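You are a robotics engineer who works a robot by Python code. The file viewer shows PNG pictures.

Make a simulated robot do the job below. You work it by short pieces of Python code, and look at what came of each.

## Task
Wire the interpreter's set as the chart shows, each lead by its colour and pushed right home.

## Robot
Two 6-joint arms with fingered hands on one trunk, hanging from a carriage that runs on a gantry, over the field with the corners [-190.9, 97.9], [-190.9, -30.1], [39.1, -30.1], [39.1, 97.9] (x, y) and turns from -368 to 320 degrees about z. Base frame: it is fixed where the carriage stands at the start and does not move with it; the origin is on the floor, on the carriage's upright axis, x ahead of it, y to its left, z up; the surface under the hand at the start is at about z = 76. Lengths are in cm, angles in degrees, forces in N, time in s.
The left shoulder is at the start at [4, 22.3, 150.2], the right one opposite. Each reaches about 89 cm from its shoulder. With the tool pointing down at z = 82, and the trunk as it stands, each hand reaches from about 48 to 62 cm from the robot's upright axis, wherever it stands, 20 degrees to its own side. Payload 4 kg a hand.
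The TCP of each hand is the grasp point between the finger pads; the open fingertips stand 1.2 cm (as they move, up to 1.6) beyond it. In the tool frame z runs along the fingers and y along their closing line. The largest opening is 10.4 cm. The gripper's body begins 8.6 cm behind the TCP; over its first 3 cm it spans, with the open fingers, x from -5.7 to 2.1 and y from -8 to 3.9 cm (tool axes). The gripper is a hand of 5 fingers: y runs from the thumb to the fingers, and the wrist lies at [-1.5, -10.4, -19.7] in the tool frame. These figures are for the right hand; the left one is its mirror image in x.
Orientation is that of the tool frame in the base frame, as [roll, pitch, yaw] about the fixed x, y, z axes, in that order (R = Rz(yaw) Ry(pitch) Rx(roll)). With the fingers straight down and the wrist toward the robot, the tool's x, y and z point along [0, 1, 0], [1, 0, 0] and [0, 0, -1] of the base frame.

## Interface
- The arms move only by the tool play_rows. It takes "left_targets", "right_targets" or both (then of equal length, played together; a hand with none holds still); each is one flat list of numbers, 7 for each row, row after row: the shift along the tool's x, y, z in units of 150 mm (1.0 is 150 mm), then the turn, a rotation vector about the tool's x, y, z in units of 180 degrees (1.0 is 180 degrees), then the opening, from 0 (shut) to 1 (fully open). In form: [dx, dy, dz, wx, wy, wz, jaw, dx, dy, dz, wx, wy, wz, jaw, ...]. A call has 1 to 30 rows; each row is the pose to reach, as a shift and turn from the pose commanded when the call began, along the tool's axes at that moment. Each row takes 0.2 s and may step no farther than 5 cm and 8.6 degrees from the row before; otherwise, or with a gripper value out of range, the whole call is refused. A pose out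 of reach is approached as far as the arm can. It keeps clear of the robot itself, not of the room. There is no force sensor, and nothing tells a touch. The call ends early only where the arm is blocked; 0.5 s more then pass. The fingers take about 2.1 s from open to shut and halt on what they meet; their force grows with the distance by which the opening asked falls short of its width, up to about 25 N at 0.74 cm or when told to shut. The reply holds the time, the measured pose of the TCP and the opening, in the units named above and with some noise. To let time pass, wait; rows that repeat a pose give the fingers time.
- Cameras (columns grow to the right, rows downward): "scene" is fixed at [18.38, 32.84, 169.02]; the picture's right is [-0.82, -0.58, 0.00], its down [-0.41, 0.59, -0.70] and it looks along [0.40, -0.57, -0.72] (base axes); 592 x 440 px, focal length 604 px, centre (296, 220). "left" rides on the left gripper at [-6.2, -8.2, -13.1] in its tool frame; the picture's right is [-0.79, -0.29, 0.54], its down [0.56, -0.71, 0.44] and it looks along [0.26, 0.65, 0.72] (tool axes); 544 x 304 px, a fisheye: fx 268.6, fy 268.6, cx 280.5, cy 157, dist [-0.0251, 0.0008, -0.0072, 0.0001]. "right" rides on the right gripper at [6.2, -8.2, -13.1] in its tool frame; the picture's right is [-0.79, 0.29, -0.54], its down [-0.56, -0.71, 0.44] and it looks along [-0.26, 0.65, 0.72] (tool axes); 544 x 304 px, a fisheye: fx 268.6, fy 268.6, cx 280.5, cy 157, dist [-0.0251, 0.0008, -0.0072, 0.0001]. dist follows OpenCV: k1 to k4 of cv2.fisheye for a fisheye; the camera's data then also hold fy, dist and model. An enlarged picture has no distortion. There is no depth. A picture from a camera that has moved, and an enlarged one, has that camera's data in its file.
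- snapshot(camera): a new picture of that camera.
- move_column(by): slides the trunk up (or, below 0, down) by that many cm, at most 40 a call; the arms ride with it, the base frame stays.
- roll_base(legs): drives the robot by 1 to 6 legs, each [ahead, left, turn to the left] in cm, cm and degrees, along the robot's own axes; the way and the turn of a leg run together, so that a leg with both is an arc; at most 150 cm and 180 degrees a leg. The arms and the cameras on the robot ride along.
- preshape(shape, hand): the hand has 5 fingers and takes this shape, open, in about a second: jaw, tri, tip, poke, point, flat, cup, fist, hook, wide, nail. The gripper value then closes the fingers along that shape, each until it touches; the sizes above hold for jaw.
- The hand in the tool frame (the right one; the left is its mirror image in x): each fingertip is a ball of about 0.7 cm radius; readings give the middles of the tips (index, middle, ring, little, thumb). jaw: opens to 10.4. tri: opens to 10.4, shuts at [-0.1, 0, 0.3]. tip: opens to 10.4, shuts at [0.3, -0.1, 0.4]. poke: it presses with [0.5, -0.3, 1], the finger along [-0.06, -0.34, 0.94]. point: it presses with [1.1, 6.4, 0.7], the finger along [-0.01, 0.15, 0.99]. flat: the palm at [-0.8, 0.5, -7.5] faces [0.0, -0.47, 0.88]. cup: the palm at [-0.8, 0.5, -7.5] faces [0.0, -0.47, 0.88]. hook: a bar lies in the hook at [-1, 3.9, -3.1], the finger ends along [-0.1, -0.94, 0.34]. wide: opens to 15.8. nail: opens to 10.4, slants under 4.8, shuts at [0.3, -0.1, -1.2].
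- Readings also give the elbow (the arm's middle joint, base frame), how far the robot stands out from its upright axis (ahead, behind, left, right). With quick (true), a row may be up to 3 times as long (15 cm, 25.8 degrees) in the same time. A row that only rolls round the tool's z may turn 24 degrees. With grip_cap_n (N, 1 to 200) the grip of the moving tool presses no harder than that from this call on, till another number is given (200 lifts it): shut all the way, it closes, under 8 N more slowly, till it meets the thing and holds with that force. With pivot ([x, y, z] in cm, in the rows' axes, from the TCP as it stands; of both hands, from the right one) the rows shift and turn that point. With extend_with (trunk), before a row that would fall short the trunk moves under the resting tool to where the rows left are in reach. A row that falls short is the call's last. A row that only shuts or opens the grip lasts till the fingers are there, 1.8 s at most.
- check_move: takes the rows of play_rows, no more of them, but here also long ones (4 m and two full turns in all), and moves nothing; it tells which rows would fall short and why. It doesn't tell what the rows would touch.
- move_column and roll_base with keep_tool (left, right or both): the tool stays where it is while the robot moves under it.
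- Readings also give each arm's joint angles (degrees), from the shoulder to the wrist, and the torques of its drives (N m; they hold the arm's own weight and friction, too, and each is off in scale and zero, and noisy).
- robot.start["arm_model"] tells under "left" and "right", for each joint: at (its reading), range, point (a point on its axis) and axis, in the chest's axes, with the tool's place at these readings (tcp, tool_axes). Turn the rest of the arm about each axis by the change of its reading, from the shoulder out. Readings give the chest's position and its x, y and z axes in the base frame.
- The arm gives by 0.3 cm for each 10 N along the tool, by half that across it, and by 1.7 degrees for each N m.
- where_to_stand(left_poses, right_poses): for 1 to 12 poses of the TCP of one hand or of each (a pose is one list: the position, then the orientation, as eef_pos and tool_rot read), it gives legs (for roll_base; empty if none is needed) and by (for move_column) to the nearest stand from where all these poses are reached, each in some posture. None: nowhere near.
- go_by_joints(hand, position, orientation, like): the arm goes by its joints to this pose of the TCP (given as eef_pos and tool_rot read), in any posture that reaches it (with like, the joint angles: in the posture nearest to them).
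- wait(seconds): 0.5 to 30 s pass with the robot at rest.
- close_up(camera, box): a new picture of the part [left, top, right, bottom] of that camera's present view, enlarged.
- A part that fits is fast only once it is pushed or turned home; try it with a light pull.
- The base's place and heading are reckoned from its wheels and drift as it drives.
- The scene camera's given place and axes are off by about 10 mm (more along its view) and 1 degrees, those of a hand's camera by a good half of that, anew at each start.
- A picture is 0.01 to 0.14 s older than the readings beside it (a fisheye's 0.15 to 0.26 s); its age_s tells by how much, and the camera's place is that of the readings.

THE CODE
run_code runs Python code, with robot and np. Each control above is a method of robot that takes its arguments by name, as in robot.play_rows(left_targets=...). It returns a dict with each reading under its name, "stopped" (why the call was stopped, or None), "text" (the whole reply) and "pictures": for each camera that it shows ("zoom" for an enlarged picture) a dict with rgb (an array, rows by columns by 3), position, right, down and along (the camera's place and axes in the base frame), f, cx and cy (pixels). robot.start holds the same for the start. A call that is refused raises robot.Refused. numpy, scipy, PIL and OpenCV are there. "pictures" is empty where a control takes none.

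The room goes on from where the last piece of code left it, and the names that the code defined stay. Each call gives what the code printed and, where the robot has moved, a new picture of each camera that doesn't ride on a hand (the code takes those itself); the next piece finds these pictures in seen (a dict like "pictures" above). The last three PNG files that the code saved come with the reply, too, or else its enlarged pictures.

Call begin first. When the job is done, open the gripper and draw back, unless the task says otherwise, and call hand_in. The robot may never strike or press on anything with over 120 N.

Request:
begin()

```text
The code runs in /workdir/runs/start0.
clock: 0.0
left_eef_pos: [59.26, 42.41, 100.68]
left_tool_rot: [-180.0, 0.0, 90.0]
left_finger_gap: 10.39
left_shape: jaw
left_fingertips: [[-1.09, 5.87, 0.32], [0.97, 5.85, 0.35], [3.12, 5.9, 0.03], [5.46, 5.42, -1.85], [0.02, -5.91, 0.14]]
left_joint angles: [21.3, 19.4, 0.0, 72.8, 22.1, -58.2, -6.6]
left_joint torques: [18.47, 6.52, 1.57, 5.89, -0.6, 0.67, -0.08]
left_elbow: [18.46, 33.59, 120.95]
right_eef_pos: [36.03, -40.27, 109.35]
right_tool_rot: [179.9, -0.1, 90.0]
right_finger_gap: 10.36
right_shape: jaw
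right_fingertips: [[1.13, 5.84, 0.34], [-0.96, 5.89, 0.45], [-3.14, 5.83, -0.01], [-5.43, 5.5, -1.81], [-0.02, -5.89, 0.13]]
right_joint angles: [-39.4, 64.7, 0.0, 129.2, 17.0, -46.4, 52.2]
right_joint torques: [3.19, 7.49, -0.59, 5.37, -0.78, 0.47, 0.01]
right_elbow: [-2.89, -53.09, 136.94]
trunk travel left (down, up): [-67.5, 12.5]
robot x, y, heading: [-0.01, -0.08, 0.2]
stands out: [66.8, 10.7, 48.7, 61.5]
chest position: [-0.0, 0.06, 150.15]
chest axes: [[1.0, 0.0, 0.0], [0.0, 1.0, 0.0], [0.0, 0.0, 1.0]]
at 0 s; pictures: scene
```

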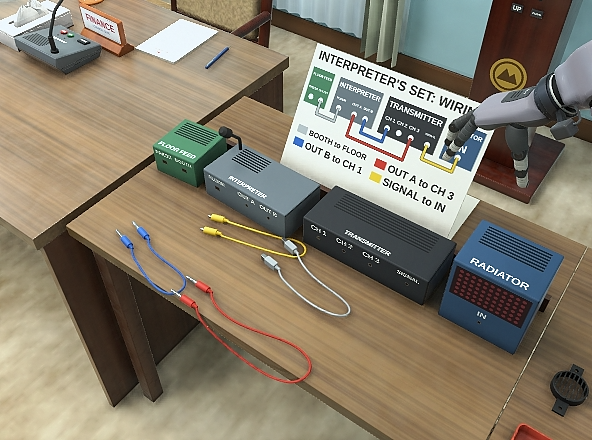

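```python
import numpy as np, json
from PIL import Image
print(robot.start.keys())
print(json.dumps(robot.start["arm_model"])[:4000])
p=robot.start['pictures']['scene']
print({k:v for k,v in p.items() if k!='rgb'})
for i,b in enumerate([[270,30,500,220],[140,110,340,260],[90,190,370,400]]):
    r=robot.close_up(camera='scene',box=b)
    z=r['pictures']['zoom']
    print(z['rgb'].shape,{k:v for k,v in z.items() if k!='rgb'})
    Image.fromarray(z['rgb']).save(f'z{i}.png')
```

```text
dict_keys(['stopped', 'text', 'clock', 'left_eef_pos', 'left_tool_rot', 'left_finger_gap', 'left_shape', 'left_fingertips', 'left_joint angles', 'left_joint torques', 'left_elbow', 'right_eef_pos', 'right_tool_rot', 'right_finger_gap', 'right_shape', 'right_fingertips', 'right_joint angles', 'right_joint torques', 'right_elbow', 'trunk travel left (down, up)', 'robot x, y, heading', 'stands out', 'chest position', 'chest axes', 'pictures', 'arm_model'])
{"left": {"at": [21.29, 19.43, 0.0, 72.8, 22.13, -58.18, -6.64], "range": [[-66.0, 170.0], [-23.0, 147.0], [0.0, 0.0], [2.0, 144.0], [-164.0, 164.0], [-115.0, 115.0], [-172.0, 172.0]], "point": [[4.0, 15.24, 0.0], [4.0, 22.3, 0.0], [7.54, 25.73, -9.07], [18.61, 33.74, -29.14], [28.56, 35.68, -31.14], [48.8, 43.96, -29.75], [52.11, 43.96, -34.14]], "axis": [[0.0, -1.0, 0.0], [0.9317, 0.0, 0.3632], [0.0, 0.0, 0.0], [0.1208, -0.9431, -0.3099], [-0.9913, -0.0984, -0.0871], [0.0924, -0.9933, 0.0696], [-0.6019, -0.0001, 0.7985]], "slides": [false, false, false, false, false, false, false], "tcp": [59.25, 42.46, -49.47], "tool_axes": [[-0.0001, 1.0, 0.0], [1.0, 0.0001, 0.0001], [0.0001, 0.0, -1.0]]}, "right": {"at": [-39.45, 64.74, 0.0, 129.25, 17.03, -46.39, 52.19], "range": [[-66.0, 170.0], [-23.0, 147.0], [0.0, 0.0], [2.0, 144.0], [-164.0, 164.0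], [-115.0, 115.0], [-172.0, 172.0]], "point": [[4.0, -15.23, 0.0], [4.0, -22.3, 0.0], [1.2, -31.64, -3.4], [-2.99, -53.42, -13.26], [5.46, -49.89, -18.05], [25.57, -41.7, -21.03], [28.88, -41.7, -25.43]], "axis": [[0.0, -1.0, 0.0], [-0.7722, 0.0, 0.6354], [0.0, 0.0, 0.0], [0.5746, -0.4267, 0.6984], [0.7695, 0.5722, -0.2835], [0.631, -0.6131, 0.4754], [0.6018, 0.0002, -0.7986]], "slides": [false, false, false, false, false, false, false], "tcp": [36.01, -40.2, -40.76], "tool_axes": [[-0.0001, 1.0, 0.0002], [1.0, 0.0001, 0.0], [0.0, 0.0002, -1.0]]}}
{'position': array([ 18.38,  32.84, 169.02]), 'right': array([-0.8174, -0.5761,  0.    ]), 'down': array([-0.4129,  0.5859, -0.6973]), 'along': array([ 0.4017, -0.5699, -0.7168]), 'f': 604.4, 'cx': 296.0, 'cy': 220.0, 'age_s': 0.039}
(440, 592, 3) {'position': array([ 18.38,  32.84, 169.02]), 'right': array([-0.8174, -0.5761,  0.    ]), 'down': array([-0.4129,  0.5859, -0.6973]), 'along': array([ 0.4017, -0.5699, -0.7168]), 'f': 1399.8, 'cx': 89.9, 'cy': 440.0, 'age_s': 0.039}
(440, 592, 3) {'position': array([ 18.38,  32.84, 169.02]), 'right': array([-0.8174, -0.5761,  0.    ]), 'down': array([-0.4129,  0.5859, -0.6973]), 'along': array([ 0.4017, -0.5699, -0.7168]), 'f': 1773.0, 'cx': 460.3, 'cy': 322.7, 'age_s': 0.039}
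(440, 592, 3) {'position': array([ 18.38,  32.84, 169.02]), 'right': array([-0.8174, -0.5761,  0.    ]), 'down': array([-0.4129,  0.5859, -0.6973]), 'along': array([ 0.4017, -0.5699, -0.7168]), 'f': 1266.5, 'cx': 434.3, 'cy': 62.9, 'age_s': 0.039}
at 0 s; pictures: z0.png, z1.png, z2.png
```

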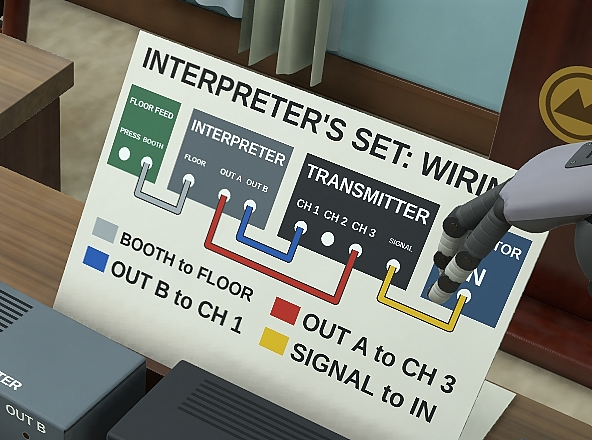

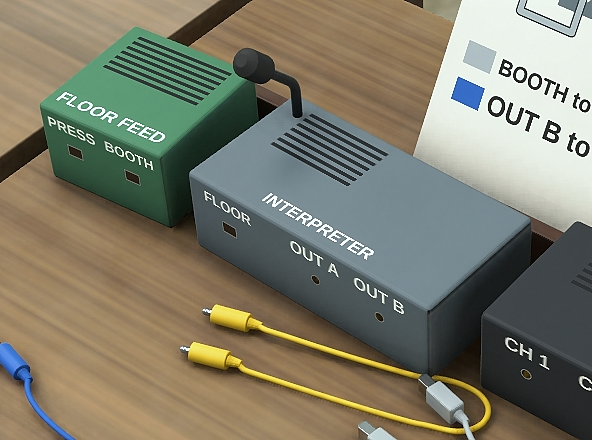

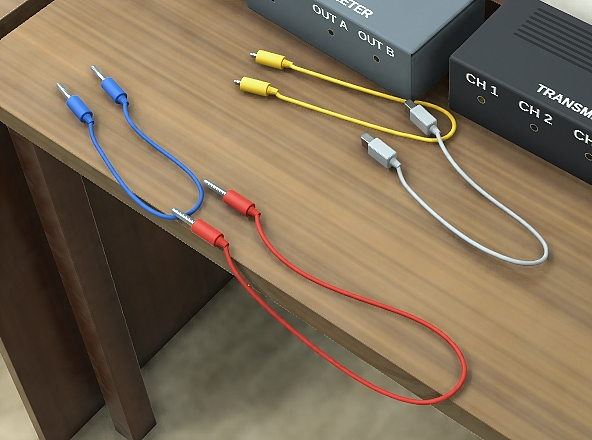

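```python
import cv2
def ray(p,u,v):
    if 'dist' in p and p.get('dist') is not None and len(p['dist'])==4:
        K=np.array([[p['f'],0,p['cx']],[0,p.get('fy',p['f']),p['cy']],[0,0,1.]])
        xy=cv2.fisheye.undistortPoints(np.array([[[u,v]]],float),K,np.array(p['dist'],float))[0,0]
        x,y=xy
    else:
        x=(u-p['cx'])/p['f'];y=(v-p['cy'])/p['f']
    d=np.array(p['along'])+x*np.array(p['right'])+y*np.array(p['down'])
    return np.array(p['position'],float),d/np.linalg.norm(d)
def onz(p,u,v,z):
    o,d=ray(p,u,v); return o+d*(z-o[2])/d[2]
S=robot.start['pictures']['scene']
for n,(u,v) in dict(tabL=(67,227),tabFar=(243,97),tabfront=(400,433),g1=(157,172),g2=(198,189),i1=(206,193),i2=(286,237),t1=(304,244),t2=(423,305),r1=(438,313),r2=(514,354),blue1=(124,240),blue2=(142,233),red1=(187,301),red2=(203,287),y1=(211,231),y2=(217,218),gr1=(270,262),gr2=(290,245),redloop=(305,378),greyloop=(345,315)).items():
    print(n,onz(S,u,v,76).round(1))
for i,b in enumerate([[290,180,470,320],[420,210,580,360],[190,200,310,290]]):
    r=robot.close_up(camera='scene',box=b)
    z=r['pictures']['zoom']
    Image.fromarray(z['rgb']).save(f'z{i}.png')
```

```text
tabL [109.1 -11.4  76. ]
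tabFar [108.6 -70.5  76. ]
tabfront [ 29.5 -11.9  76. ]
g1 [105.9 -35.2  76. ]
g2 [ 94.2 -36.3  76. ]
i1 [ 91.9 -36.4  76. ]
i2 [ 69.4 -35.9  76. ]
t1 [ 65.2 -36.4  76. ]
t2 [ 38.  -36.6  76. ]
r1 [ 34.9 -36.6  76. ]
r2 [ 20.  -36.3  76. ]
blue1 [ 96.4 -15.8  76. ]
blue2 [ 94.8 -19.3  76. ]
red1 [ 75.1 -11.6  76. ]
red2 [ 74.8 -15.9  76. ]
y1 [ 83.3 -28.1  76. ]
y2 [ 84.8 -31.8  76. ]
gr1 [ 68.  -28.5  76. ]
gr2 [ 67.4 -34.5  76. ]
redloop [ 47.5 -11.2  76. ]
greyloop [ 48.8 -26.2  76. ]
at 0 s; pictures: z0.png, z1.png, z2.png
```

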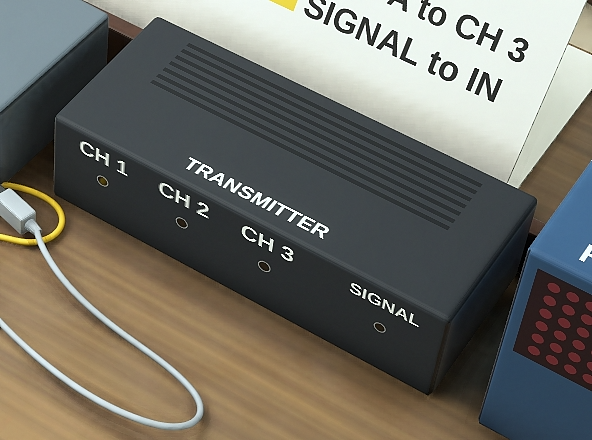

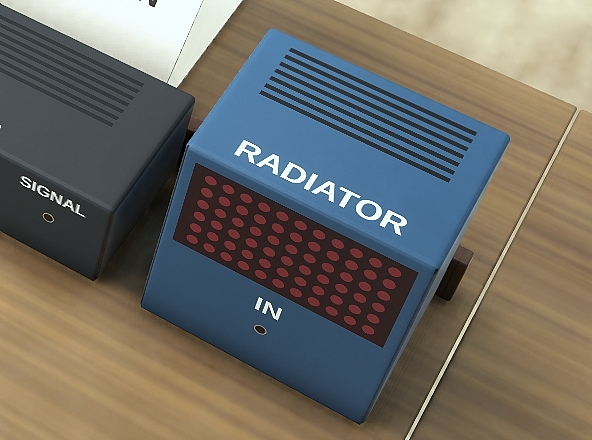

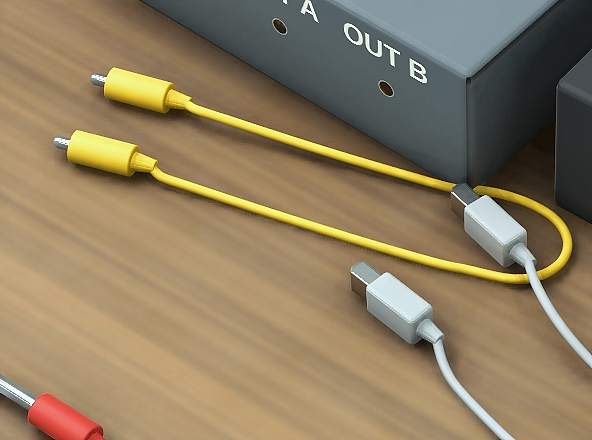

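```python
for c in ['left','right']:
    r=robot.snapshot(camera=c)
    z=r['pictures'][c]
    print({k:v for k,v in z.items() if k!='rgb'})
    Image.fromarray(z['rgb']).resize((1088,608),Image.LANCZOS).save(f'{c}.png')
```

```text
{'position': array([ 50.97,  36.34, 113.84]), 'right': array([-0.288 , -0.789 , -0.5428]), 'down': array([-0.7062,  0.5578, -0.436 ]), 'along': array([ 0.6468,  0.2578, -0.7178]), 'f': 268.6, 'cx': 280.5, 'cy': 157.0, 'fy': 268.6, 'dist': array([-0.0251,  0.0008, -0.0072,  0.0001]), 'model': 'fisheye', 'age_s': 0.177}
{'position': array([ 27.68, -34.08, 122.62]), 'right': array([ 0.2885, -0.7888,  0.5427]), 'down': array([-0.7068, -0.5578, -0.4351]), 'along': array([ 0.646 , -0.2581, -0.7184]), 'f': 268.6, 'cx': 280.5, 'cy': 157.0, 'fy': 268.6, 'dist': array([-0.0251,  0.0008, -0.0072,  0.0001]), 'model': 'fisheye', 'age_s': 0.256}
at 0 s; pictures: left.png, right.png
```

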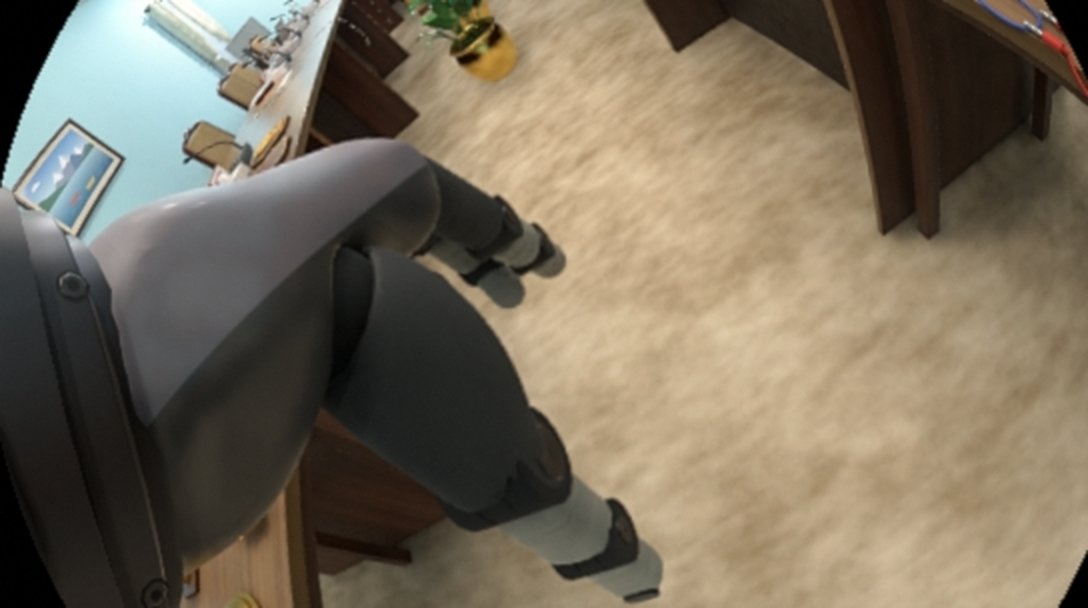

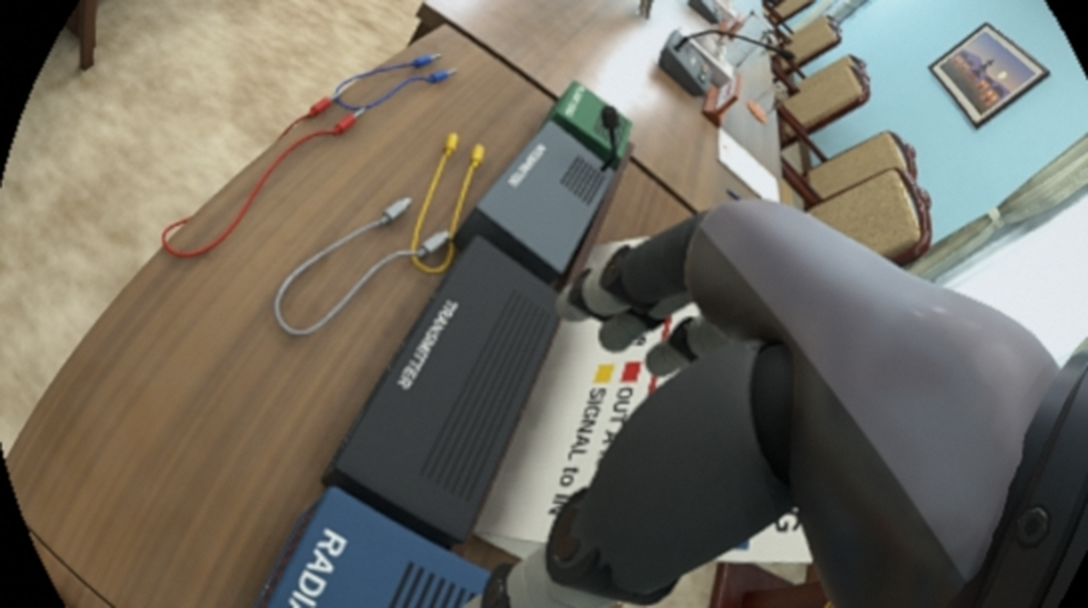

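```python
import time, datetime
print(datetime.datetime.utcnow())
lib = r'''
import numpy as np, cv2
from PIL import Image, ImageDraw
from scipy.spatial.transform import Rotation as Rot
from scipy.optimize import least_squares
def R_of(rpy): return Rot.from_euler('xyz',rpy,degrees=True).as_matrix()
def rpy_of(R): return Rot.from_matrix(R).as_euler('xyz',degrees=True)
def Rz(a): return Rot.from_euler('z',a,degrees=True).as_matrix()
def Rx(a): return Rot.from_euler('x',a,degrees=True).as_matrix()
def Ry(a): return Rot.from_euler('y',a,degrees=True).as_matrix()
def unit(v): v=np.array(v,float); return v/np.linalg.norm(v)
'''
exec(lib)
AM=robot.start['arm_model']
def fk(hand,q,pts=False):
    m=AM[hand]; R=np.eye(3); t=np.zeros(3); P=[]
    for i in range(7):
        p=np.array(m['point'][i]); P.append(R@p+t)
        a=np.array(m['axis'][i])
        if np.linalg.norm(a)<0.5: continue
        Ri=Rot.from_rotvec(unit(a)*np.radians(q[i]-m['at'][i])).as_matrix()
        t=t+R@(p-Ri@p); R=R@Ri
    T=R@np.array(m['tcp'])+t; RT=R@np.array(m['tool_axes']).T
    return (T,RT,np.array(P)) if pts else (T,RT)
IDX=[0,1,3,4,5,6]
def ik(hand,pos,R,base,q0=None,n=12,seed=0):
    # base=(x,y,heading,chestz)
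    Rb=Rz(base[2]); pc=Rb.T@(np.array(pos,float)-np.array([base[0],base[1],base[3]])); Rc=Rb.T@R
    rg=np.array(AM[hand]['range'])[IDX]
    def full(x):
        q=np.zeros(7); q[IDX]=x; return q
    def f(x):
        T,RT=fk(hand,full(x)); return np.r_[T-pc,20*Rot.from_matrix(RT@Rc.T).as_rotvec()]
    rs=np.random.RandomState(seed); sols=[]
    for k in range(n):
        x0=np.clip(np.array(q0)[IDX],rg[:,0]+.1,rg[:,1]-.1) if (k==0 and q0 is not None) else rs.uniform(rg[:,0]*.7+rg[:,1]*.3,rg[:,0]*.2+rg[:,1]*.8)
        s=least_squares(f,x0,bounds=(rg[:,0],rg[:,1]),max_nfev=40)
        if np.linalg.norm(s.fun)<0.05:
            q=full(s.x)
            if not any(np.abs(q-z).max()<2 for z in sols): sols.append(q)
    return sols
print(fk('left',[0]*7,True)); 
for sh in ['tri','tip','nail','jaw']:
    r=robot.preshape(shape=sh,hand='left')
    print(sh,r['left_finger_gap'],r['left_fingertips'])
    for g in [0.35,0.17]:
        r=robot.play_rows(left_targets=[0,0,0,0,0,0,g])
        print('  ',g,r['left_finger_gap'],r['left_fingertips'],list(r['pictures'].keys()))
    z=robot.snapshot(camera='left')['pictures']['left']
    Image.fromarray(z['rgb']).resize((1088,608),Image.LANCZOS).save(f'{sh}.png') if sh!='nail' else None
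print(r['text'])
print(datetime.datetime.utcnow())
```

```text
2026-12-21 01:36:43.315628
(array([  0.4817308 ,  27.05158754, -87.33149194]), array([[-2.89467191e-05,  7.98594290e-01, -6.01869734e-01],
       [ 1.00000000e+00, -2.28208851e-05, -7.83846795e-05],
       [-7.63247708e-05, -6.01869737e-01, -7.98594282e-01]]), array([[  4.        ,  15.24      ,   0.        ],
       [  4.        ,  22.3       ,   0.        ],
       [  4.0052701 ,  22.29581211, -10.32285594],
       [  7.03277461,  22.29168422, -34.41318801],
       [  4.00971311,  22.29898663, -44.29383302],
       [  4.00764001,  28.55449314, -65.29423145],
       [  4.00816092,  28.55366597, -70.79224919]]))
tri 10.36 [[-1.09, 5.87, 0.32], [0.97, 5.85, 0.35], [2.53, -0.76, -4.96], [4.28, -1.14, -5.55], [0.02, -5.91, 0.14]]
   0.35 3.52 [[-0.8, 2.5, 0.37], [0.96, 2.4, 0.37], [2.64, -0.7, -5.5], [4.14, -1.03, -6.29], [0.06, -2.53, 0.31]] []
   0.17 1.52 [[-0.73, 1.5, 0.41], [1.01, 1.55, 0.4], [2.64, -0.7, -5.5], [4.14, -1.03, -6.29], [0.04, -1.49, 0.3]] []
tip 9.44 [[-1.09, 5.75, 0.24], [1.06, -0.31, -4.48], [2.64, -0.7, -5.5], [4.14, -1.03, -6.29], [-0.01, -5.85, 0.19]]
   0.35 3.61 [[-0.8, 2.39, 0.39], [0.99, -0.4, -4.65], [2.63, -0.73, -5.6], [4.14, -1.03, -6.29], [-0.03, -2.58, 0.24]] []
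   0.17 1.89 [[-0.62, 1.01, 0.21], [0.97, -0.42, -4.82], [2.63, -0.73, -5.6], [4.22, -1.04, -6.36], [-0.02, -1.24, 0.25]] []
nail 9.31 [[-1.2, 5.71, 0.32], [0.96, -0.42, -4.78], [2.59, -0.77, -5.5], [4.14, -0.98, -6.26], [0.06, -5.78, 0.25]]
   0.35 3.55 [[-0.81, 2.54, -1.17], [0.96, -0.42, -4.78], [2.63, -0.68, -5.42], [4.14, -0.98, -6.26], [-0.1, -2.67, -1.23]] []
   0.17 1.83 [[-0.72, 1.39, -1.24], [0.96, -0.29, -4.67], [2.6, -0.75, -5.46], [4.23, -0.99, -6.06], [-0.17, -1.84, -1.3]] []
jaw 9.3 [[-1.1, 5.67, 0.38], [1.0, 5.49, 0.38], [3.1, 5.38, 0.16], [5.23, 4.58, -1.42], [-0.21, -5.58, 0.18]]
   0.35 3.74 [[-0.87, 2.51, 0.41], [1.03, 2.59, 0.45], [2.84, 2.64, -0.02], [4.96, 2.6, -1.22], [0.08, -2.62, 0.29]] []
   0.17 1.88 [[-0.72, 1.62, 0.27], [0.94, 1.55, 0.36], [2.64, 1.56, 0.07], [4.68, 1.76, -1.18], [-0.05, -1.45, 0.2]] []
clock: 17.2
left_eef_pos: [59.26, 42.41, 100.68]
left_tool_rot: [-180.0, 0.0, 90.0]
left_finger_gap: 1.88
left_shape: jaw
left_fingertips: [[-0.72, 1.62, 0.27], [0.94, 1.55, 0.36], [2.64, 1.56, 0.07], [4.68, 1.76, -1.18], [-0.05, -1.45, 0.2]]
left_joint angles: [21.3, 19.4, 0.0, 72.8, 22.1, -58.2, -6.6]
left_joint torques: [18.56, 6.7, 1.5, 5.86, -0.57, 0.63, -0.11]
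left_elbow: [18.47, 33.76, 121.15]
right_eef_pos: [36.03, -40.27, 109.35]
right_tool_rot: [179.9, -0.1, 90.0]
right_finger_gap: 10.36
right_shape: jaw
right_fingertips: [[1.13, 5.84, 0.34], [-0.96, 5.89, 0.45], [-3.14, 5.83, -0.01], [-5.43, 5.5, -1.81], [-0.02, -5.89, 0.13]]
right_joint angles: [-39.4, 64.7, 0.0, 129.2, 17.0, -46.4, 52.2]
right_joint torques: [3.18, 7.39, -0.45, 5.28, -0.78, 0.44, 0.06]
right_elbow: [-2.89, -53.09, 136.94]
left joints allow a turn about the tool's z of: [60.0, -110.0]
trunk travel left (down, up): [-67.5, 12.5]
robot x, y, heading: [-0.01, -0.08, 0.2]
stands out: [64.7, 10.7, 48.7, 61.5]
chest position: [-0.0, 0.06, 150.15]
chest axes: [[1.0, 0.0, 0.0], [0.0, 1.0, 0.0], [0.0, 0.0, 1.0]]
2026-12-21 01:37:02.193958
at 17 s; pictures: scene, tri.png, tip.png, jaw.png
```

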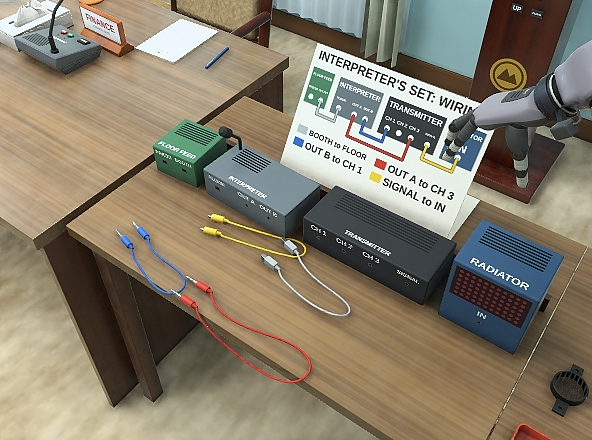

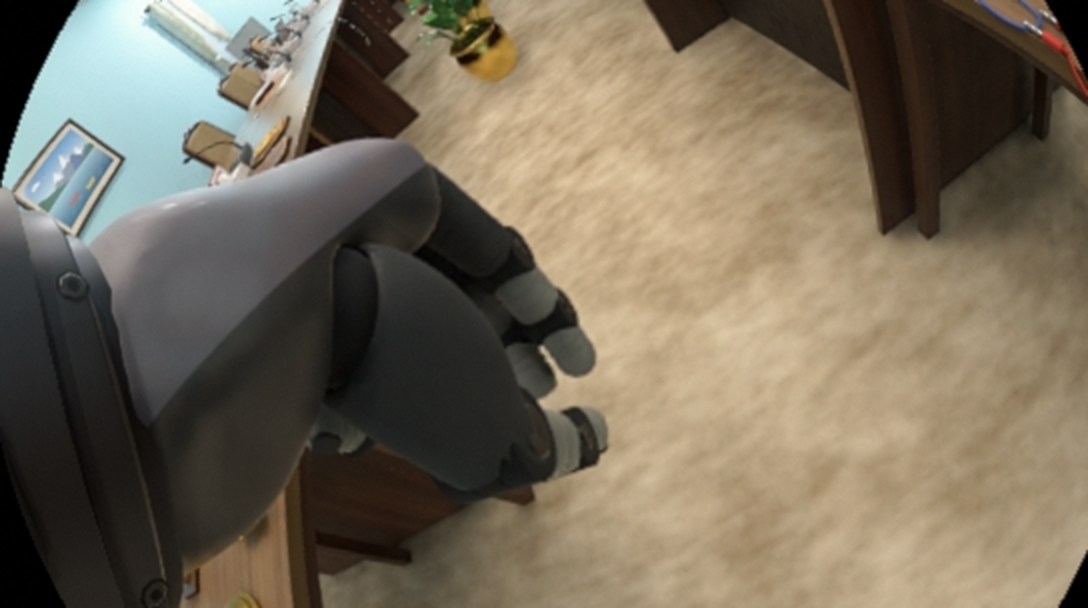

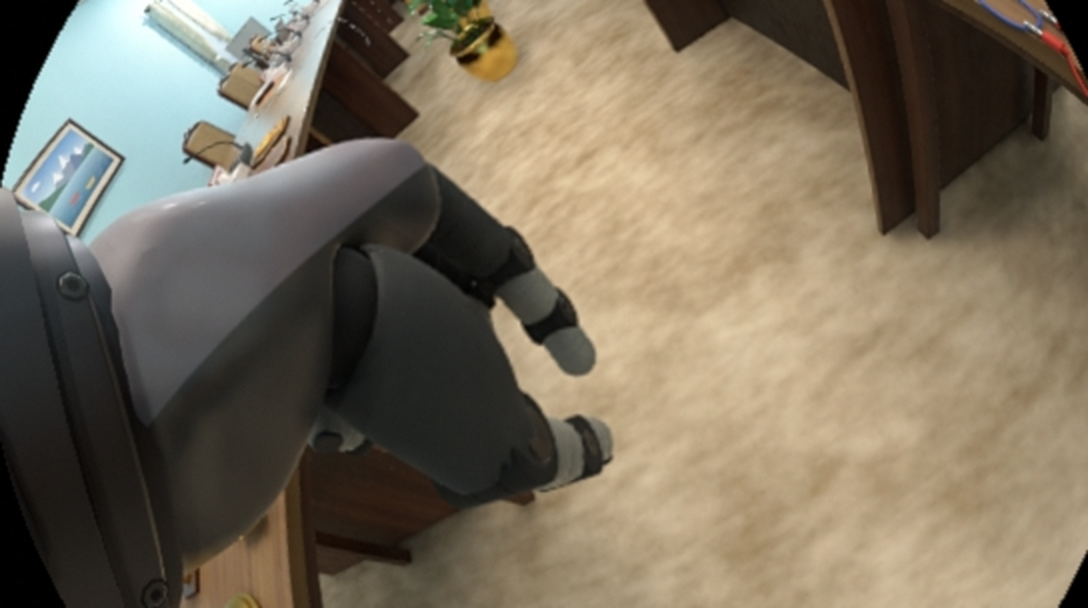

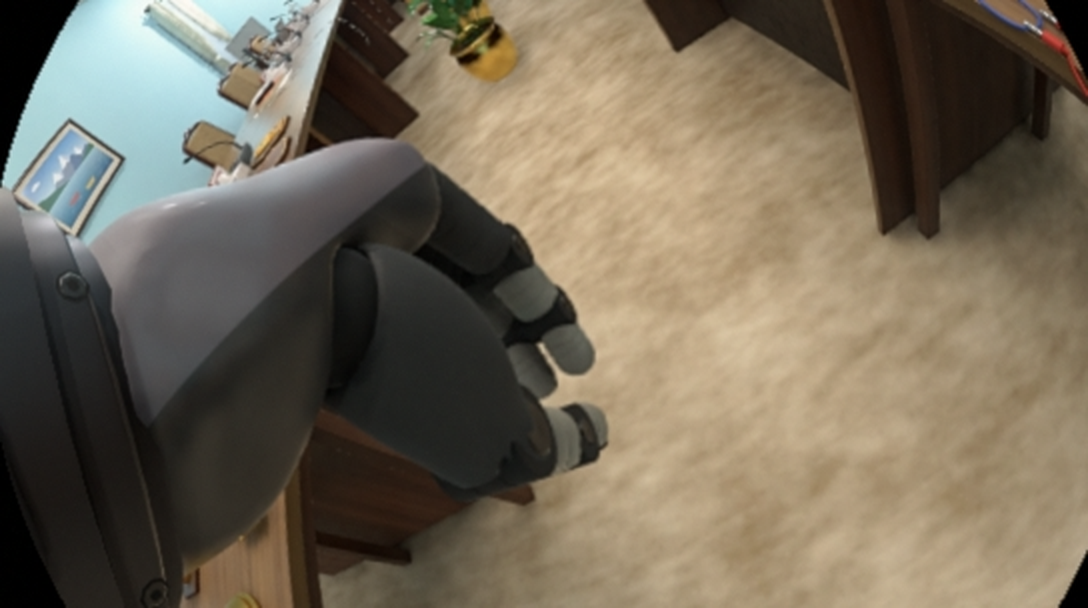

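```python
Z=np.array([0,0,1.])
def Rgrasp(hand,yaw,tilt=0,roll=0):
    # yaw: heading of plug tip. tilt: tool z leans toward tip. roll about the tip direction
    d=np.array([np.cos(np.radians(yaw)),np.sin(np.radians(yaw)),0]);t=np.radians(tilt)
    z=-Z*np.cos(t)+d*np.sin(t); x=d*np.cos(t)+Z*np.sin(t)
    if hand=='left': x=-x
    R=np.c_[x,np.cross(z,x),z]
    return Rot.from_rotvec(d*np.radians(roll)).as_matrix()@R
def marg(hand,q):
    rg=np.array(AM[hand]['range'])[IDX]; x=q[IDX]
    return np.minimum(x-rg[:,0],rg[:,1]-x).min()
t0=time.time()
tg={'pickB':([96,-16,77],0),'pickR':([75,-12,77],0),'pickY':([84,-31,77],0),'pickG':([67,-33,77],0),'booth':([97,-34,80],-90),'outA':([79,-34,80],-90),'ch1':([61,-34,80],-90),'sig':([41,-34,80],-90),'in':([27,-34,80],-90)}
for base in [(39,-25,-30,135),(39,-25,0,135),(39,0,-45,135),(39,10,-90,135),(10,0,-45,140)]:
    print(base)
    for n,(p,y) in tg.items():
        s=ik('left',p,Rgrasp('left',y,10),base,n=4)
        print('  ',n,[(q[IDX].round().astype(int).tolist()) for q in s])
print(time.time()-t0)
```

```text
(39, -25, -30, 135)
   pickB [[14, -3, 63, -39, -91, 129]]
   pickR [[-20, -16, 96, -52, -88, 127]]
   pickY []
   pickG []
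   booth [[9, -11, 78, -26, -52, 41]]
   outA []
   ch1 []
   sig []
   in []
(39, -25, 0, 135)
   pickB []
   pickR []
   pickY []
   pickG []
   booth []
   outA []
   ch1 []
   sig []
   in []
(39, 0, -45, 135)
   pickB [[39, -8, 24, -35, -90, 154]]
   pickR []
   pickY []
   pickG []
   booth [[32, -13, 38, -47, -48, 78]]
   outA []
   ch1 []
   sig []
   in []
(39, 10, -90, 135)
   pickB [[3, 29, 68, 15, -110, 172], [4, 42, 59, -156, 104, -17]]
   pickR []
   pickY []
   pickG []
   booth [[5, 25, 71, -13, -68, 97]]
   outA [[2, 3, 83, -35, -78, 99]]
   ch1 [[2, -21, 78, -60, -78, 105]]
   sig []
   in []
(10, 0, -45, 140)
   pickB []
   pickR []
   pickY []
   pickG []
   booth []
   outA []
   ch1 [[26, -17, 36, -59, -44, 89]]
   sig []
   in []
13.513581991195679
at 17 s; pictures: none, as the robot has not moved
```

```python
ST={'r':None}; GR={'left':0.17,'right':1.0}
def upd(r):
    if 'left_eef_pos' in r: ST['r']=r
    if r.get('stopped'): print('STOPPED:',r['stopped'])
    return r
def now(): return upd(robot.wait(seconds=0.5))
def pose(hand,r=None):
    r=r or ST['r']; return np.array(r[hand+'_eef_pos'],float),R_of(r[hand+'_tool_rot'])
def base(r=None):
    r=r or ST['r']; b=r['robot x, y, heading']; return (b[0],b[1],b[2],r['chest position'][2])
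def mkrows(p0,R0,poses,grips):
    out=[]
    for (p,R),g in zip(poses,grips):
        out+=list(R0.T@(p-p0)/15.)+list(Rot.from_matrix(R0.T@R).as_rotvec()/np.pi)+[g]
    return [float(x) for x in out]
def interp(p0,R0,p1,R1,step=3.,ang=7.):
    rv=Rot.from_matrix(R0.T@R1).as_rotvec()
    n=max(1,int(np.ceil(max(np.linalg.norm(p1-p0)/step,np.degrees(np.linalg.norm(rv))/ang))))
    return [(p0+(p1-p0)*k/n,R0@Rot.from_rotvec(rv*k/n).as_matrix()) for k in range(1,n+1)]
def path(hand,poses,grip=None,**kw):
    if grip is not None: GR[hand]=grip
    p0,R0=pose(hand)
    for i in range(0,len(poses),30):
        ch=poses[i:i+30]
        r=upd(robot.play_rows(**{hand+'_targets':mkrows(p0,R0,ch,[GR[hand]]*len(ch))},**kw))
        if r.get('stopped'): print(r['text'][:600]); return r
        p0,R0=ch[-1]
    return r
def err(hand,p1,R1):
    p,R=pose(hand); return (p-p1).round(2),np.degrees(Rot.from_matrix(R@R1.T).as_rotvec()).round(1)
def goto(hand,p1=None,R1=None,grip=None,step=3.,ang=7.,v=True,**kw):
    p0,R0=pose(hand); p1=p0 if p1 is None else np.array(p1,float); R1=R0 if R1 is None else R1
    r=path(hand,interp(p0,R0,p1,R1,step,ang),grip,**kw)
    if v: print(hand,'at',r[hand+'_eef_pos'],'err',*err(hand,p1,R1),'q',r[hand+'_joint angles'])
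    return r
def check(hand,p1,R1):
    p0,R0=pose(hand); p1=np.array(p1,float)
    ps=interp(p0,R0,p1,R1,10,25)
    return robot.check_move(**{hand+'_targets':mkrows(p0,R0,ps,[GR[hand]]*len(ps))})['text']
def grip(hand,g,cap=None):
    GR[hand]=g; kw={} if cap is None else {'grip_cap_n':cap}
    r=upd(robot.play_rows(**{hand+'_targets':[0,0,0,0,0,0,g]},**kw)); return r
def drive(x,y,h=None,turn_first=False,**kw):
    b=base(); h=b[2] if h is None else h
    legs=[]; dh=h-b[2]
    hh=h if turn_first else b[2]
    d=Rz(hh).T@np.array([x-b[0],y-b[1],0])
    L1=[[float(d[0]),float(d[1]),0.]] if np.linalg.norm(d)>0.3 else []
    L2=[[0.,0.,float(dh)]] if abs(dh)>0.3 else []
    legs=L2+L1 if turn_first else L1+L2
    if not legs: return ST['r']
    r=upd(robot.roll_base(legs=legs,**kw)); print('base',base()); return r
def column(z,**kw):
    r=upd(robot.move_column(by=float(z-base()[3]),**kw)); print('base',base()); return r
PICS={}
def snap(cam,name=None,save=True,scale=2):
    r=upd(robot.snapshot(camera=cam)); z=dict(r['pictures'][cam]); z['cam']=cam; z['r']={k:v for k,v in ST['r'].items() if k not in('pictures','text')}
    name=name or cam; PICS[name]=z
    if save: Image.fromarray(z['rgb']).resize((z['rgb'].shape[1]*scale,z['rgb'].shape[0]*scale),Image.LANCZOS).save(name+'.png')
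    return z
def zoom(cam,box,name='zoom',save=True,scale=1):
    r=upd(robot.close_up(camera=cam,box=[int(round(b)) for b in box])); z=dict(r['pictures']['zoom']); z['cam']=cam; z['r']={k:v for k,v in ST['r'].items() if k not in('pictures','text')}
    PICS[name]=z
    if save: Image.fromarray(z['rgb']).resize((z['rgb'].shape[1]*scale,z['rgb'].shape[0]*scale),Image.LANCZOS).save(name+'.png')
    return z
now()
upd(robot.preshape(shape='tri',hand='left')); grip('left',0.3)
upd(robot.preshape(shape='tri',hand='right')); grip('right',0.3)
column(158)
drive(38,25,-70)
print(ST['r']['text'])
z=snap('left');z=snap('right')
print(robot.snapshot(camera='left').keys())
```

```text
base (-0.01, -0.08, 0.2, 158.15)
base (37.46, 24.67, -72.8, 158.0)
clock: 30.9
left_eef_pos: [95.65, -19.39, 108.52]
left_tool_rot: [-180.0, 0.0, 17.2]
left_finger_gap: 3.05
left_shape: tri
left_fingertips: [[-0.81, 2.21, 0.39], [1.03, 2.22, 0.35], [2.63, -0.65, -5.51], [4.24, -1.01, -6.13], [0.02, -2.4, 0.32]]
left_joint angles: [21.3, 19.4, 0.0, 72.8, 22.1, -58.2, -6.6]
left_joint torques: [17.95, 6.99, 1.6, 6.18, -0.54, 0.69, -0.09]
left_elbow: [75.34, 16.72, 128.9]
right_eef_pos: [9.88, -21.6, 117.19]
right_tool_rot: [179.9, 0.0, 17.3]
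right_finger_gap: 3.09
right_shape: tri
right_fingertips: [[0.75, 2.33, 0.41], [-1.05, 2.31, 0.39], [-2.64, -0.71, -5.57], [-4.13, -1.01, -6.22], [0.05, -2.39, 0.39]]
right_joint angles: [-39.3, 64.5, 0.0, 129.2, 17.1, -46.4, 51.9]
right_joint torques: [3.46, 7.6, -0.52, 5.48, -0.71, 0.34, 0.01]
right_elbow: [-14.18, 11.71, 144.82]
trunk travel left (down, up): [-75.4, 4.6]
robot x, y, heading: [37.46, 24.67, -72.8]
stands out: [65.2, 10.7, 48.7, 61.5]
chest position: [37.54, 24.62, 158.0]
chest axes: [[0.2959, -0.9552, 0.0], [0.9552, 0.2959, 0.0001], [0.0, 0.0, 1.0]]
dict_keys(['stopped', 'text', 'taken', 'pictures'])
at 31 s; pictures: scene, left.png, right.png
```

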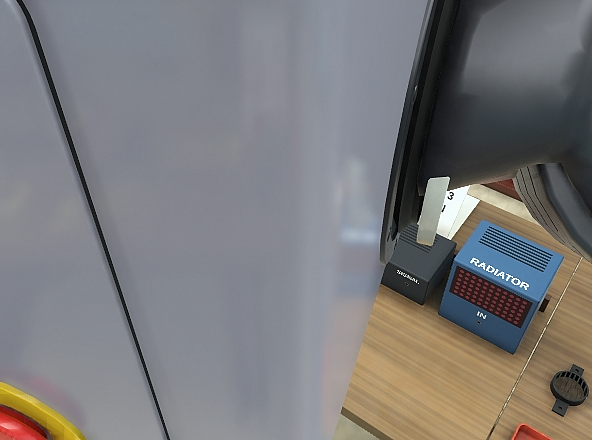

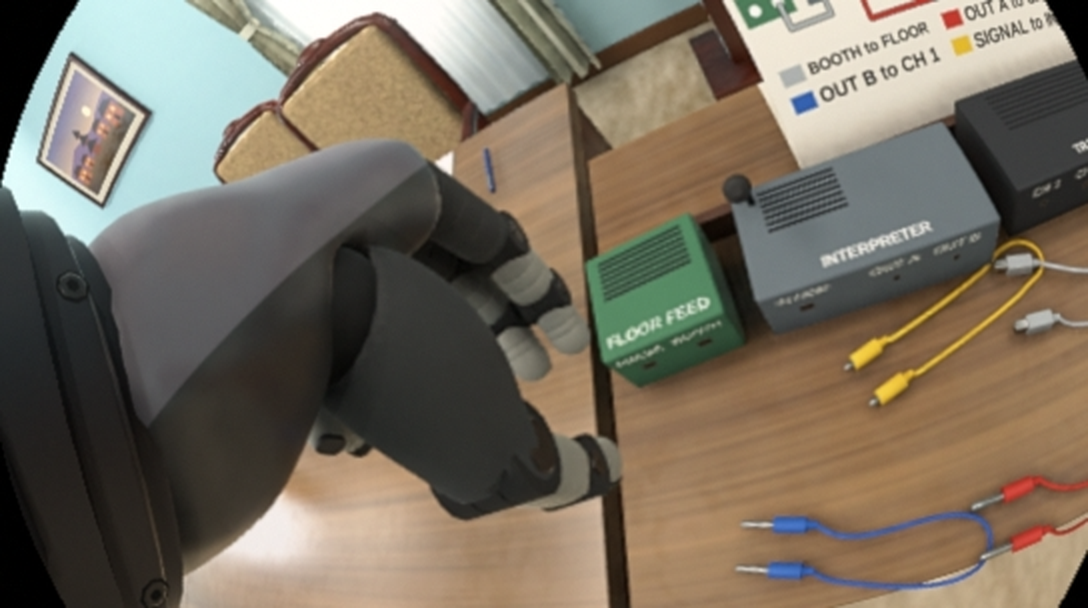

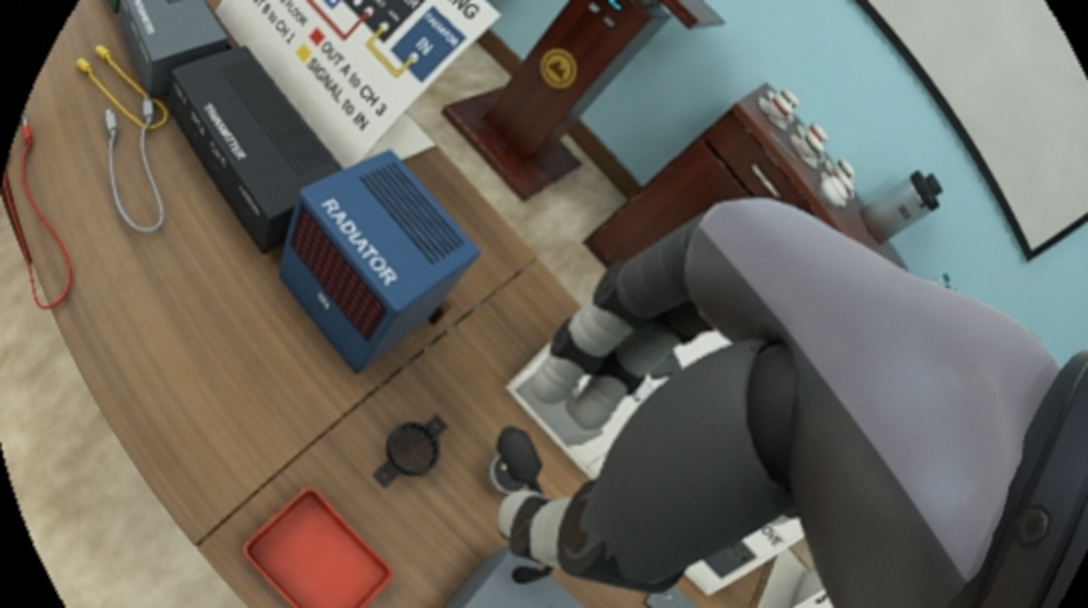

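```python
z=zoom('left',[290,130,420,210],'a0');print(z['rgb'].shape,{k:v for k,v in z.items() if k not in('rgb','r')})
z=zoom('left',[410,110,544,210],'a1');print(z['rgb'].shape,{k:v for k,v in z.items() if k not in('rgb','r')})
z=zoom('left',[360,220,544,304],'a2');print(z['rgb'].shape,{k:v for k,v in z.items() if k not in('rgb','r')})
print(robot.snapshot(camera='left')['text'])
```

```text
(544, 544, 3) {'position': array([ 87.48, -13.43, 121.79]), 'right': array([-0.8391,  0.0427, -0.5423]), 'down': array([ 0.3243,  0.8396, -0.4357]), 'along': array([ 0.4368, -0.5414, -0.7184]), 'f': 987.9, 'cx': -35.3, 'cy': 217.1, 'age_s': 0.192, 'cam': 'left'}
(544, 544, 3) {'position': array([ 87.48, -13.43, 121.79]), 'right': array([-0.8391,  0.0427, -0.5423]), 'down': array([ 0.3243,  0.8396, -0.4357]), 'along': array([ 0.4368, -0.5414, -0.7184]), 'f': 481.0, 'cx': -253.8, 'cy': 262.2, 'age_s': 0.192, 'cam': 'left'}
(544, 544, 3) {'position': array([ 87.48, -13.43, 121.79]), 'right': array([-0.8391,  0.0427, -0.5423]), 'down': array([ 0.3243,  0.8396, -0.4357]), 'along': array([ 0.4368, -0.5414, -0.7184]), 'f': 286.7, 'cx': -71.2, 'cy': -71.2, 'age_s': 0.192, 'cam': 'left'}
taken
at 31 s; pictures: a0.png, a1.png, a2.png
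```

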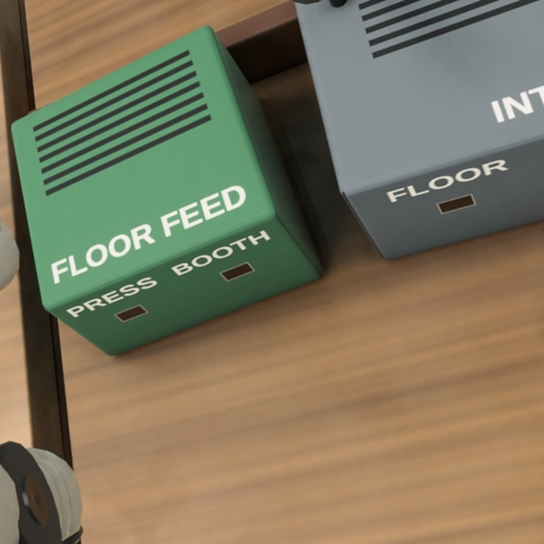

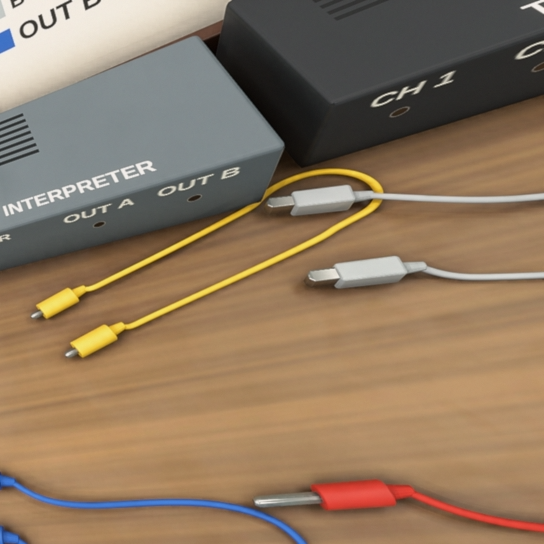

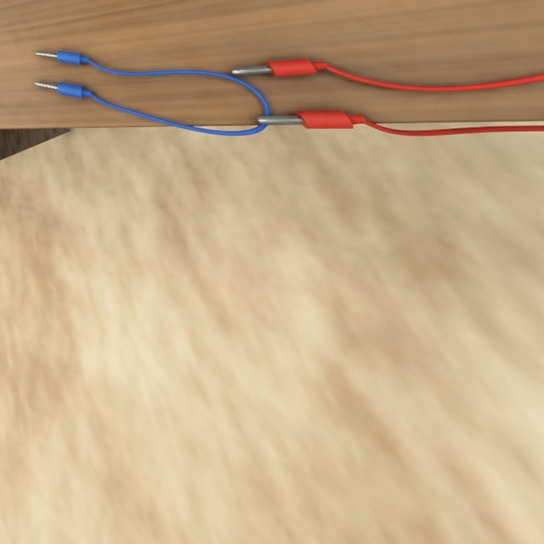

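```python
def proj(p,X):
    X=np.atleast_2d(np.array(X,float))-np.array(p['position'])
    c=np.c_[X@p['right'],X@p['down'],X@p['along']]
    if p.get('dist') is not None:
        rr=np.hypot(c[:,0],c[:,1]); th=np.arctan2(rr,c[:,2]); k=p['dist']
        td=th*(1+k[0]*th**2+k[1]*th**4+k[2]*th**6+k[3]*th**8)
        return np.c_[p['cx']+p['f']*td*c[:,0]/rr,p['cy']+p['f']*td*c[:,1]/rr]
    return np.c_[p['cx']+p['f']*c[:,0]/c[:,2],p['cy']+p['f']*c[:,1]/c[:,2]]
MOUNT={}
for h in ['left','right']:
    z=PICS[h]; p,R=pose(h,z['r']); C=np.c_[z['right'],z['down'],z['along']]
    MOUNT[h]=(R.T@(z['position']-p),R.T@C); print(h,MOUNT[h][0].round(2),MOUNT[h][1].T.round(4))
FISH={k:PICS['left'][k] for k in ['f','fy','cx','cy','dist']}
def campred(h,p=None,R=None):
    if p is None: p,R=pose(h)
    C=R@MOUNT[h][1]; return dict(FISH,position=p+R@MOUNT[h][0],right=C[:,0],down=C[:,1],along=C[:,2])
def zoom_at(cam,X,half,name,save=True,scale=1):
    c=S if cam=='scene' else campred(cam)
    u,v=proj(c,X)[0]; W,H=(592,440) if cam=='scene' else (544,304)
    u=np.clip(u,half,W-half); v=np.clip(v,half,H-half)
    return zoom(cam,[u-half,v-half,u+half,v+half],name,save,scale)
def look(h,X,dist,R,uv=None):
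    # tool position such that X appears at pixel uv at that distance
    uv=uv or ((365,140) if h=='left' else (196,140))
    c=campred(h,np.zeros(3),R); o,d=ray(c,*uv)
    return np.array(X,float)-d*dist-o
column(142)
b=base()
cand=[]
for yaw,pitch,roll,dist in [(17,0,0,36),(0,0,20,32),(45,0,0,36),(70,0,0,34),(20,0,40,34),(-10,0,35,34),(40,-25,30,34),(20,25,20,34),(50,-20,0,34),(10,0,55,32)]:
    R=Rz(yaw)@R_of([180,0,0])@Rx(-roll)@Ry(pitch)
    p=look('left',[85,-36,80],dist,R)
    s=ik('left',p,R,b,q0=ST['r']['left_joint angles'],n=1)
    print(yaw,pitch,roll,p.round(1),R[:,2].round(2),campred('left',p,R)['position'].round(1),[q[IDX].round().tolist() for q in s])
    if s: cand.append((p,R))
```

```text
left [ -6.04  -8.11 -13.27] [[-0.7889 -0.2889  0.5423]
 [ 0.5581 -0.7062  0.4357]
 [ 0.2572  0.6464  0.7184]]
right [  5.98  -7.99 -13.25] [[-0.7899  0.2876 -0.5416]
 [-0.5563 -0.7077  0.4357]
 [-0.258   0.6454  0.7189]]
base (37.46, 24.67, -72.8, 142.04)
17 0 0 [ 88.4 -22.1  96.3] [ 0. -0. -1.] [ 80.2 -16.1 109.6] [[21.0, 11.0, 83.0, 12.0, -67.0, -2.0]]
0 0 20 [ 92.2 -22.1  88.8] [ 0.   -0.34 -0.94] [86.1 -9.9 98.5] [[17.0, 21.0, 68.0, 55.0, -37.0, -43.0]]
45 0 0 [ 81.5 -22.1  96.3] [ 0. -0. -1.] [ 71.5 -20.6 109.6] [[18.0, -5.0, 85.0, -23.0, -70.0, 29.0]]
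70 0 0 [ 77.  -25.4  94.7] [ 0. -0. -1.] [ 67.3 -28.3 108. ] [[25.0, -14.0, 66.0, -45.0, -73.0, 63.0]]
20 0 40 [ 85.6 -16.6  84.1] [ 0.22 -0.6  -0.77] [74.9 -4.8 89. ] [[-1.0, 7.0, 67.0, 7.0, 11.0, 0.0]]
-10 0 35 [ 95.2 -19.9  85.6] [-0.1  -0.56 -0.82] [91.7 -4.8 91.8] []
40 -25 30 [ 85.3 -16.4  83.3] [-0.03 -0.62 -0.78] [76.2 -5.4 91.9] [[-2.0, 10.0, 74.0, 41.0, -2.0, -8.0]]
20 25 20 [ 79.8 -20.7  91.6] [ 0.5  -0.15 -0.85] [ 65.7 -14.3  97.7] [[4.0, -9.0, 77.0, -58.0, -32.0, 31.0]]
50 -20 0 [ 84.  -19.7  91.3] [-0.22 -0.26 -0.94] [ 77.1 -15.4 105.9] [[9.0, 6.0, 87.0, -1.0, -55.0, 41.0]]
10 0 55 [ 89.2 -18.5  79.2] [ 0.14 -0.81 -0.57] [80.6 -4.3 80.2] []
at 33 s; pictures: scene
```

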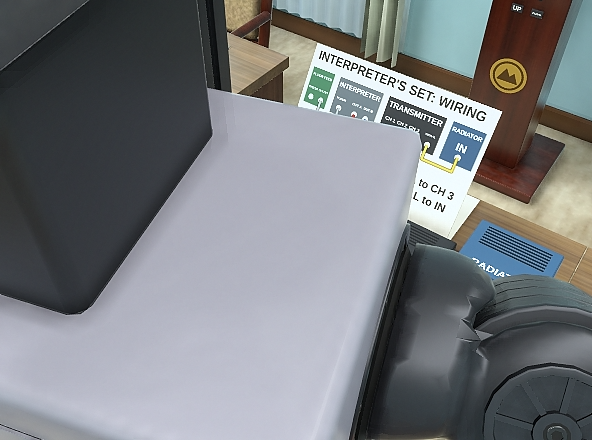

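```python
order=[0,2,3,7,6,4,5,1]
CAL={'left':[],'right':[]}
for i,k in enumerate(order):
    p,R=cand[k]; p=p+np.array([0,0,1.])
    r=goto('left',p,R)
    now()
    z=zoom('left',[285,60,445,220],f'cl{i}',save=False); CAL['left'].append(z)
    z2=snap('left',f'clf{i}',save=False)
    pp,RR=pose('left'); print('   mount',(RR.T@(z['position']-pp)).round(2),(RR.T@(z2['position']-pp)).round(2),z['f'], 'vs cmd',(R.T@(z['position']-p)).round(2))
def sheet(zs,name,cols=3,sc=1):
    ims=[z['rgb'] if isinstance(z,dict) else z for z in zs]; h=max(i.shape[0] for i in ims); w=max(i.shape[1] for i in ims)
    rows=(len(ims)+cols-1)//cols; M=np.zeros((rows*h,cols*w,3),np.uint8)
    for i,im in enumerate(ims): M[(i//cols)*h:(i//cols)*h+im.shape[0],(i%cols)*w:(i%cols)*w+im.shape[1]]=im
    Image.fromarray(M).resize((int(M.shape[1]*sc),int(M.shape[0]*sc)),Image.LANCZOS).save(name+'.png')
sheet(CAL['left'],'sheet',4,0.7)
```

```text
left at [88.4, -22.16, 97.4] err [ 0.01 -0.09  0.06] [ 0.  -0.1  0.3] q [20.8, 10.9, 0.0, 85.0, 11.1, -68.9, -1.0]
   mount [ -6.18  -8.32 -13.06] [ -6.18  -8.32 -13.06] 734.6 vs cmd [ -6.25  -8.19 -13.11]
left at [81.31, -21.92, 97.21] err [-0.15  0.19 -0.13] [-0.4 -0.1  0.1] q [17.4, -5.7, 0.0, 87.1, -23.0, -71.5, 28.9]
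   mount [ -6.05  -8.34 -13.25] [ -6.05  -8.34 -13.25] 734.6 vs cmd [ -6.08  -8.51 -13.06]
left at [78.0, -24.63, 96.08] err [1.04 0.73 0.39] [ 0.   0.1 -5.1] q [23.1, -13.2, 0.0, 72.7, -41.6, -73.6, 54.3]
   mount [ -6.33  -8.33 -13.25] [ -6.33  -8.33 -13.25] 734.6 vs cmd [ -4.49  -8.13 -13.64]
left at [83.97, -19.91, 92.61] err [-0.06 -0.17  0.28] [ 0.1  0.  -0. ] q [8.7, 5.8, 0.0, 89.3, -0.8, -57.3, 40.9]
   mount [ -6.03  -8.14 -13.12] [ -6.03  -8.14 -13.12] 734.6 vs cmd [ -6.33  -8.07 -13.29]
left at [79.74, -20.86, 92.29] err [-0.08 -0.13 -0.27] [-0.1  0.1  0. ] q [3.6, -9.9, 0.0, 79.0, -57.4, -33.3, 29.4]
   mount [ -6.05  -8.26 -13.21] [ -6.05  -8.26 -13.21] 734.6 vs cmd [ -6.26  -8.25 -12.99]
left at [83.38, -17.99, 87.48] err [-2.27 -1.4   2.42] [ 9.2 -5.1  4.5] q [-2.6, 11.8, 0.0, 69.3, -110.4, -5.9, 116.3]
   mount [ -6.16  -8.   -12.99] [ -6.16  -8.   -12.99] 734.6 vs cmd [-10.5   -4.67 -14.32]
left at [84.23, -17.36, 86.29] err [-1.03 -0.93  2.  ] [  7.1 -15.1  -1. ] q [-2.7, 19.1, 0.0, 71.0, -147.8, -0.5, 173.4]
   mount [ -6.06  -8.22 -13.28] [ -6.06  -8.22 -13.28] 734.6 vs cmd [ -9.4   -8.35 -12.67]
left at [84.59, -17.37, 86.68] err [-7.59  4.72 -3.14] [-12.9   1.8  25.4] q [-2.4, 19.7, 0.0, 71.6, -147.8, 1.1, 173.4]
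   mount [ -6.16  -8.24 -13.09] [ -6.16  -8.24 -13.09] 734.6 vs cmd [-18.56 -12.67  -8.91]
at 47 s; pictures: scene, sheet.png
```

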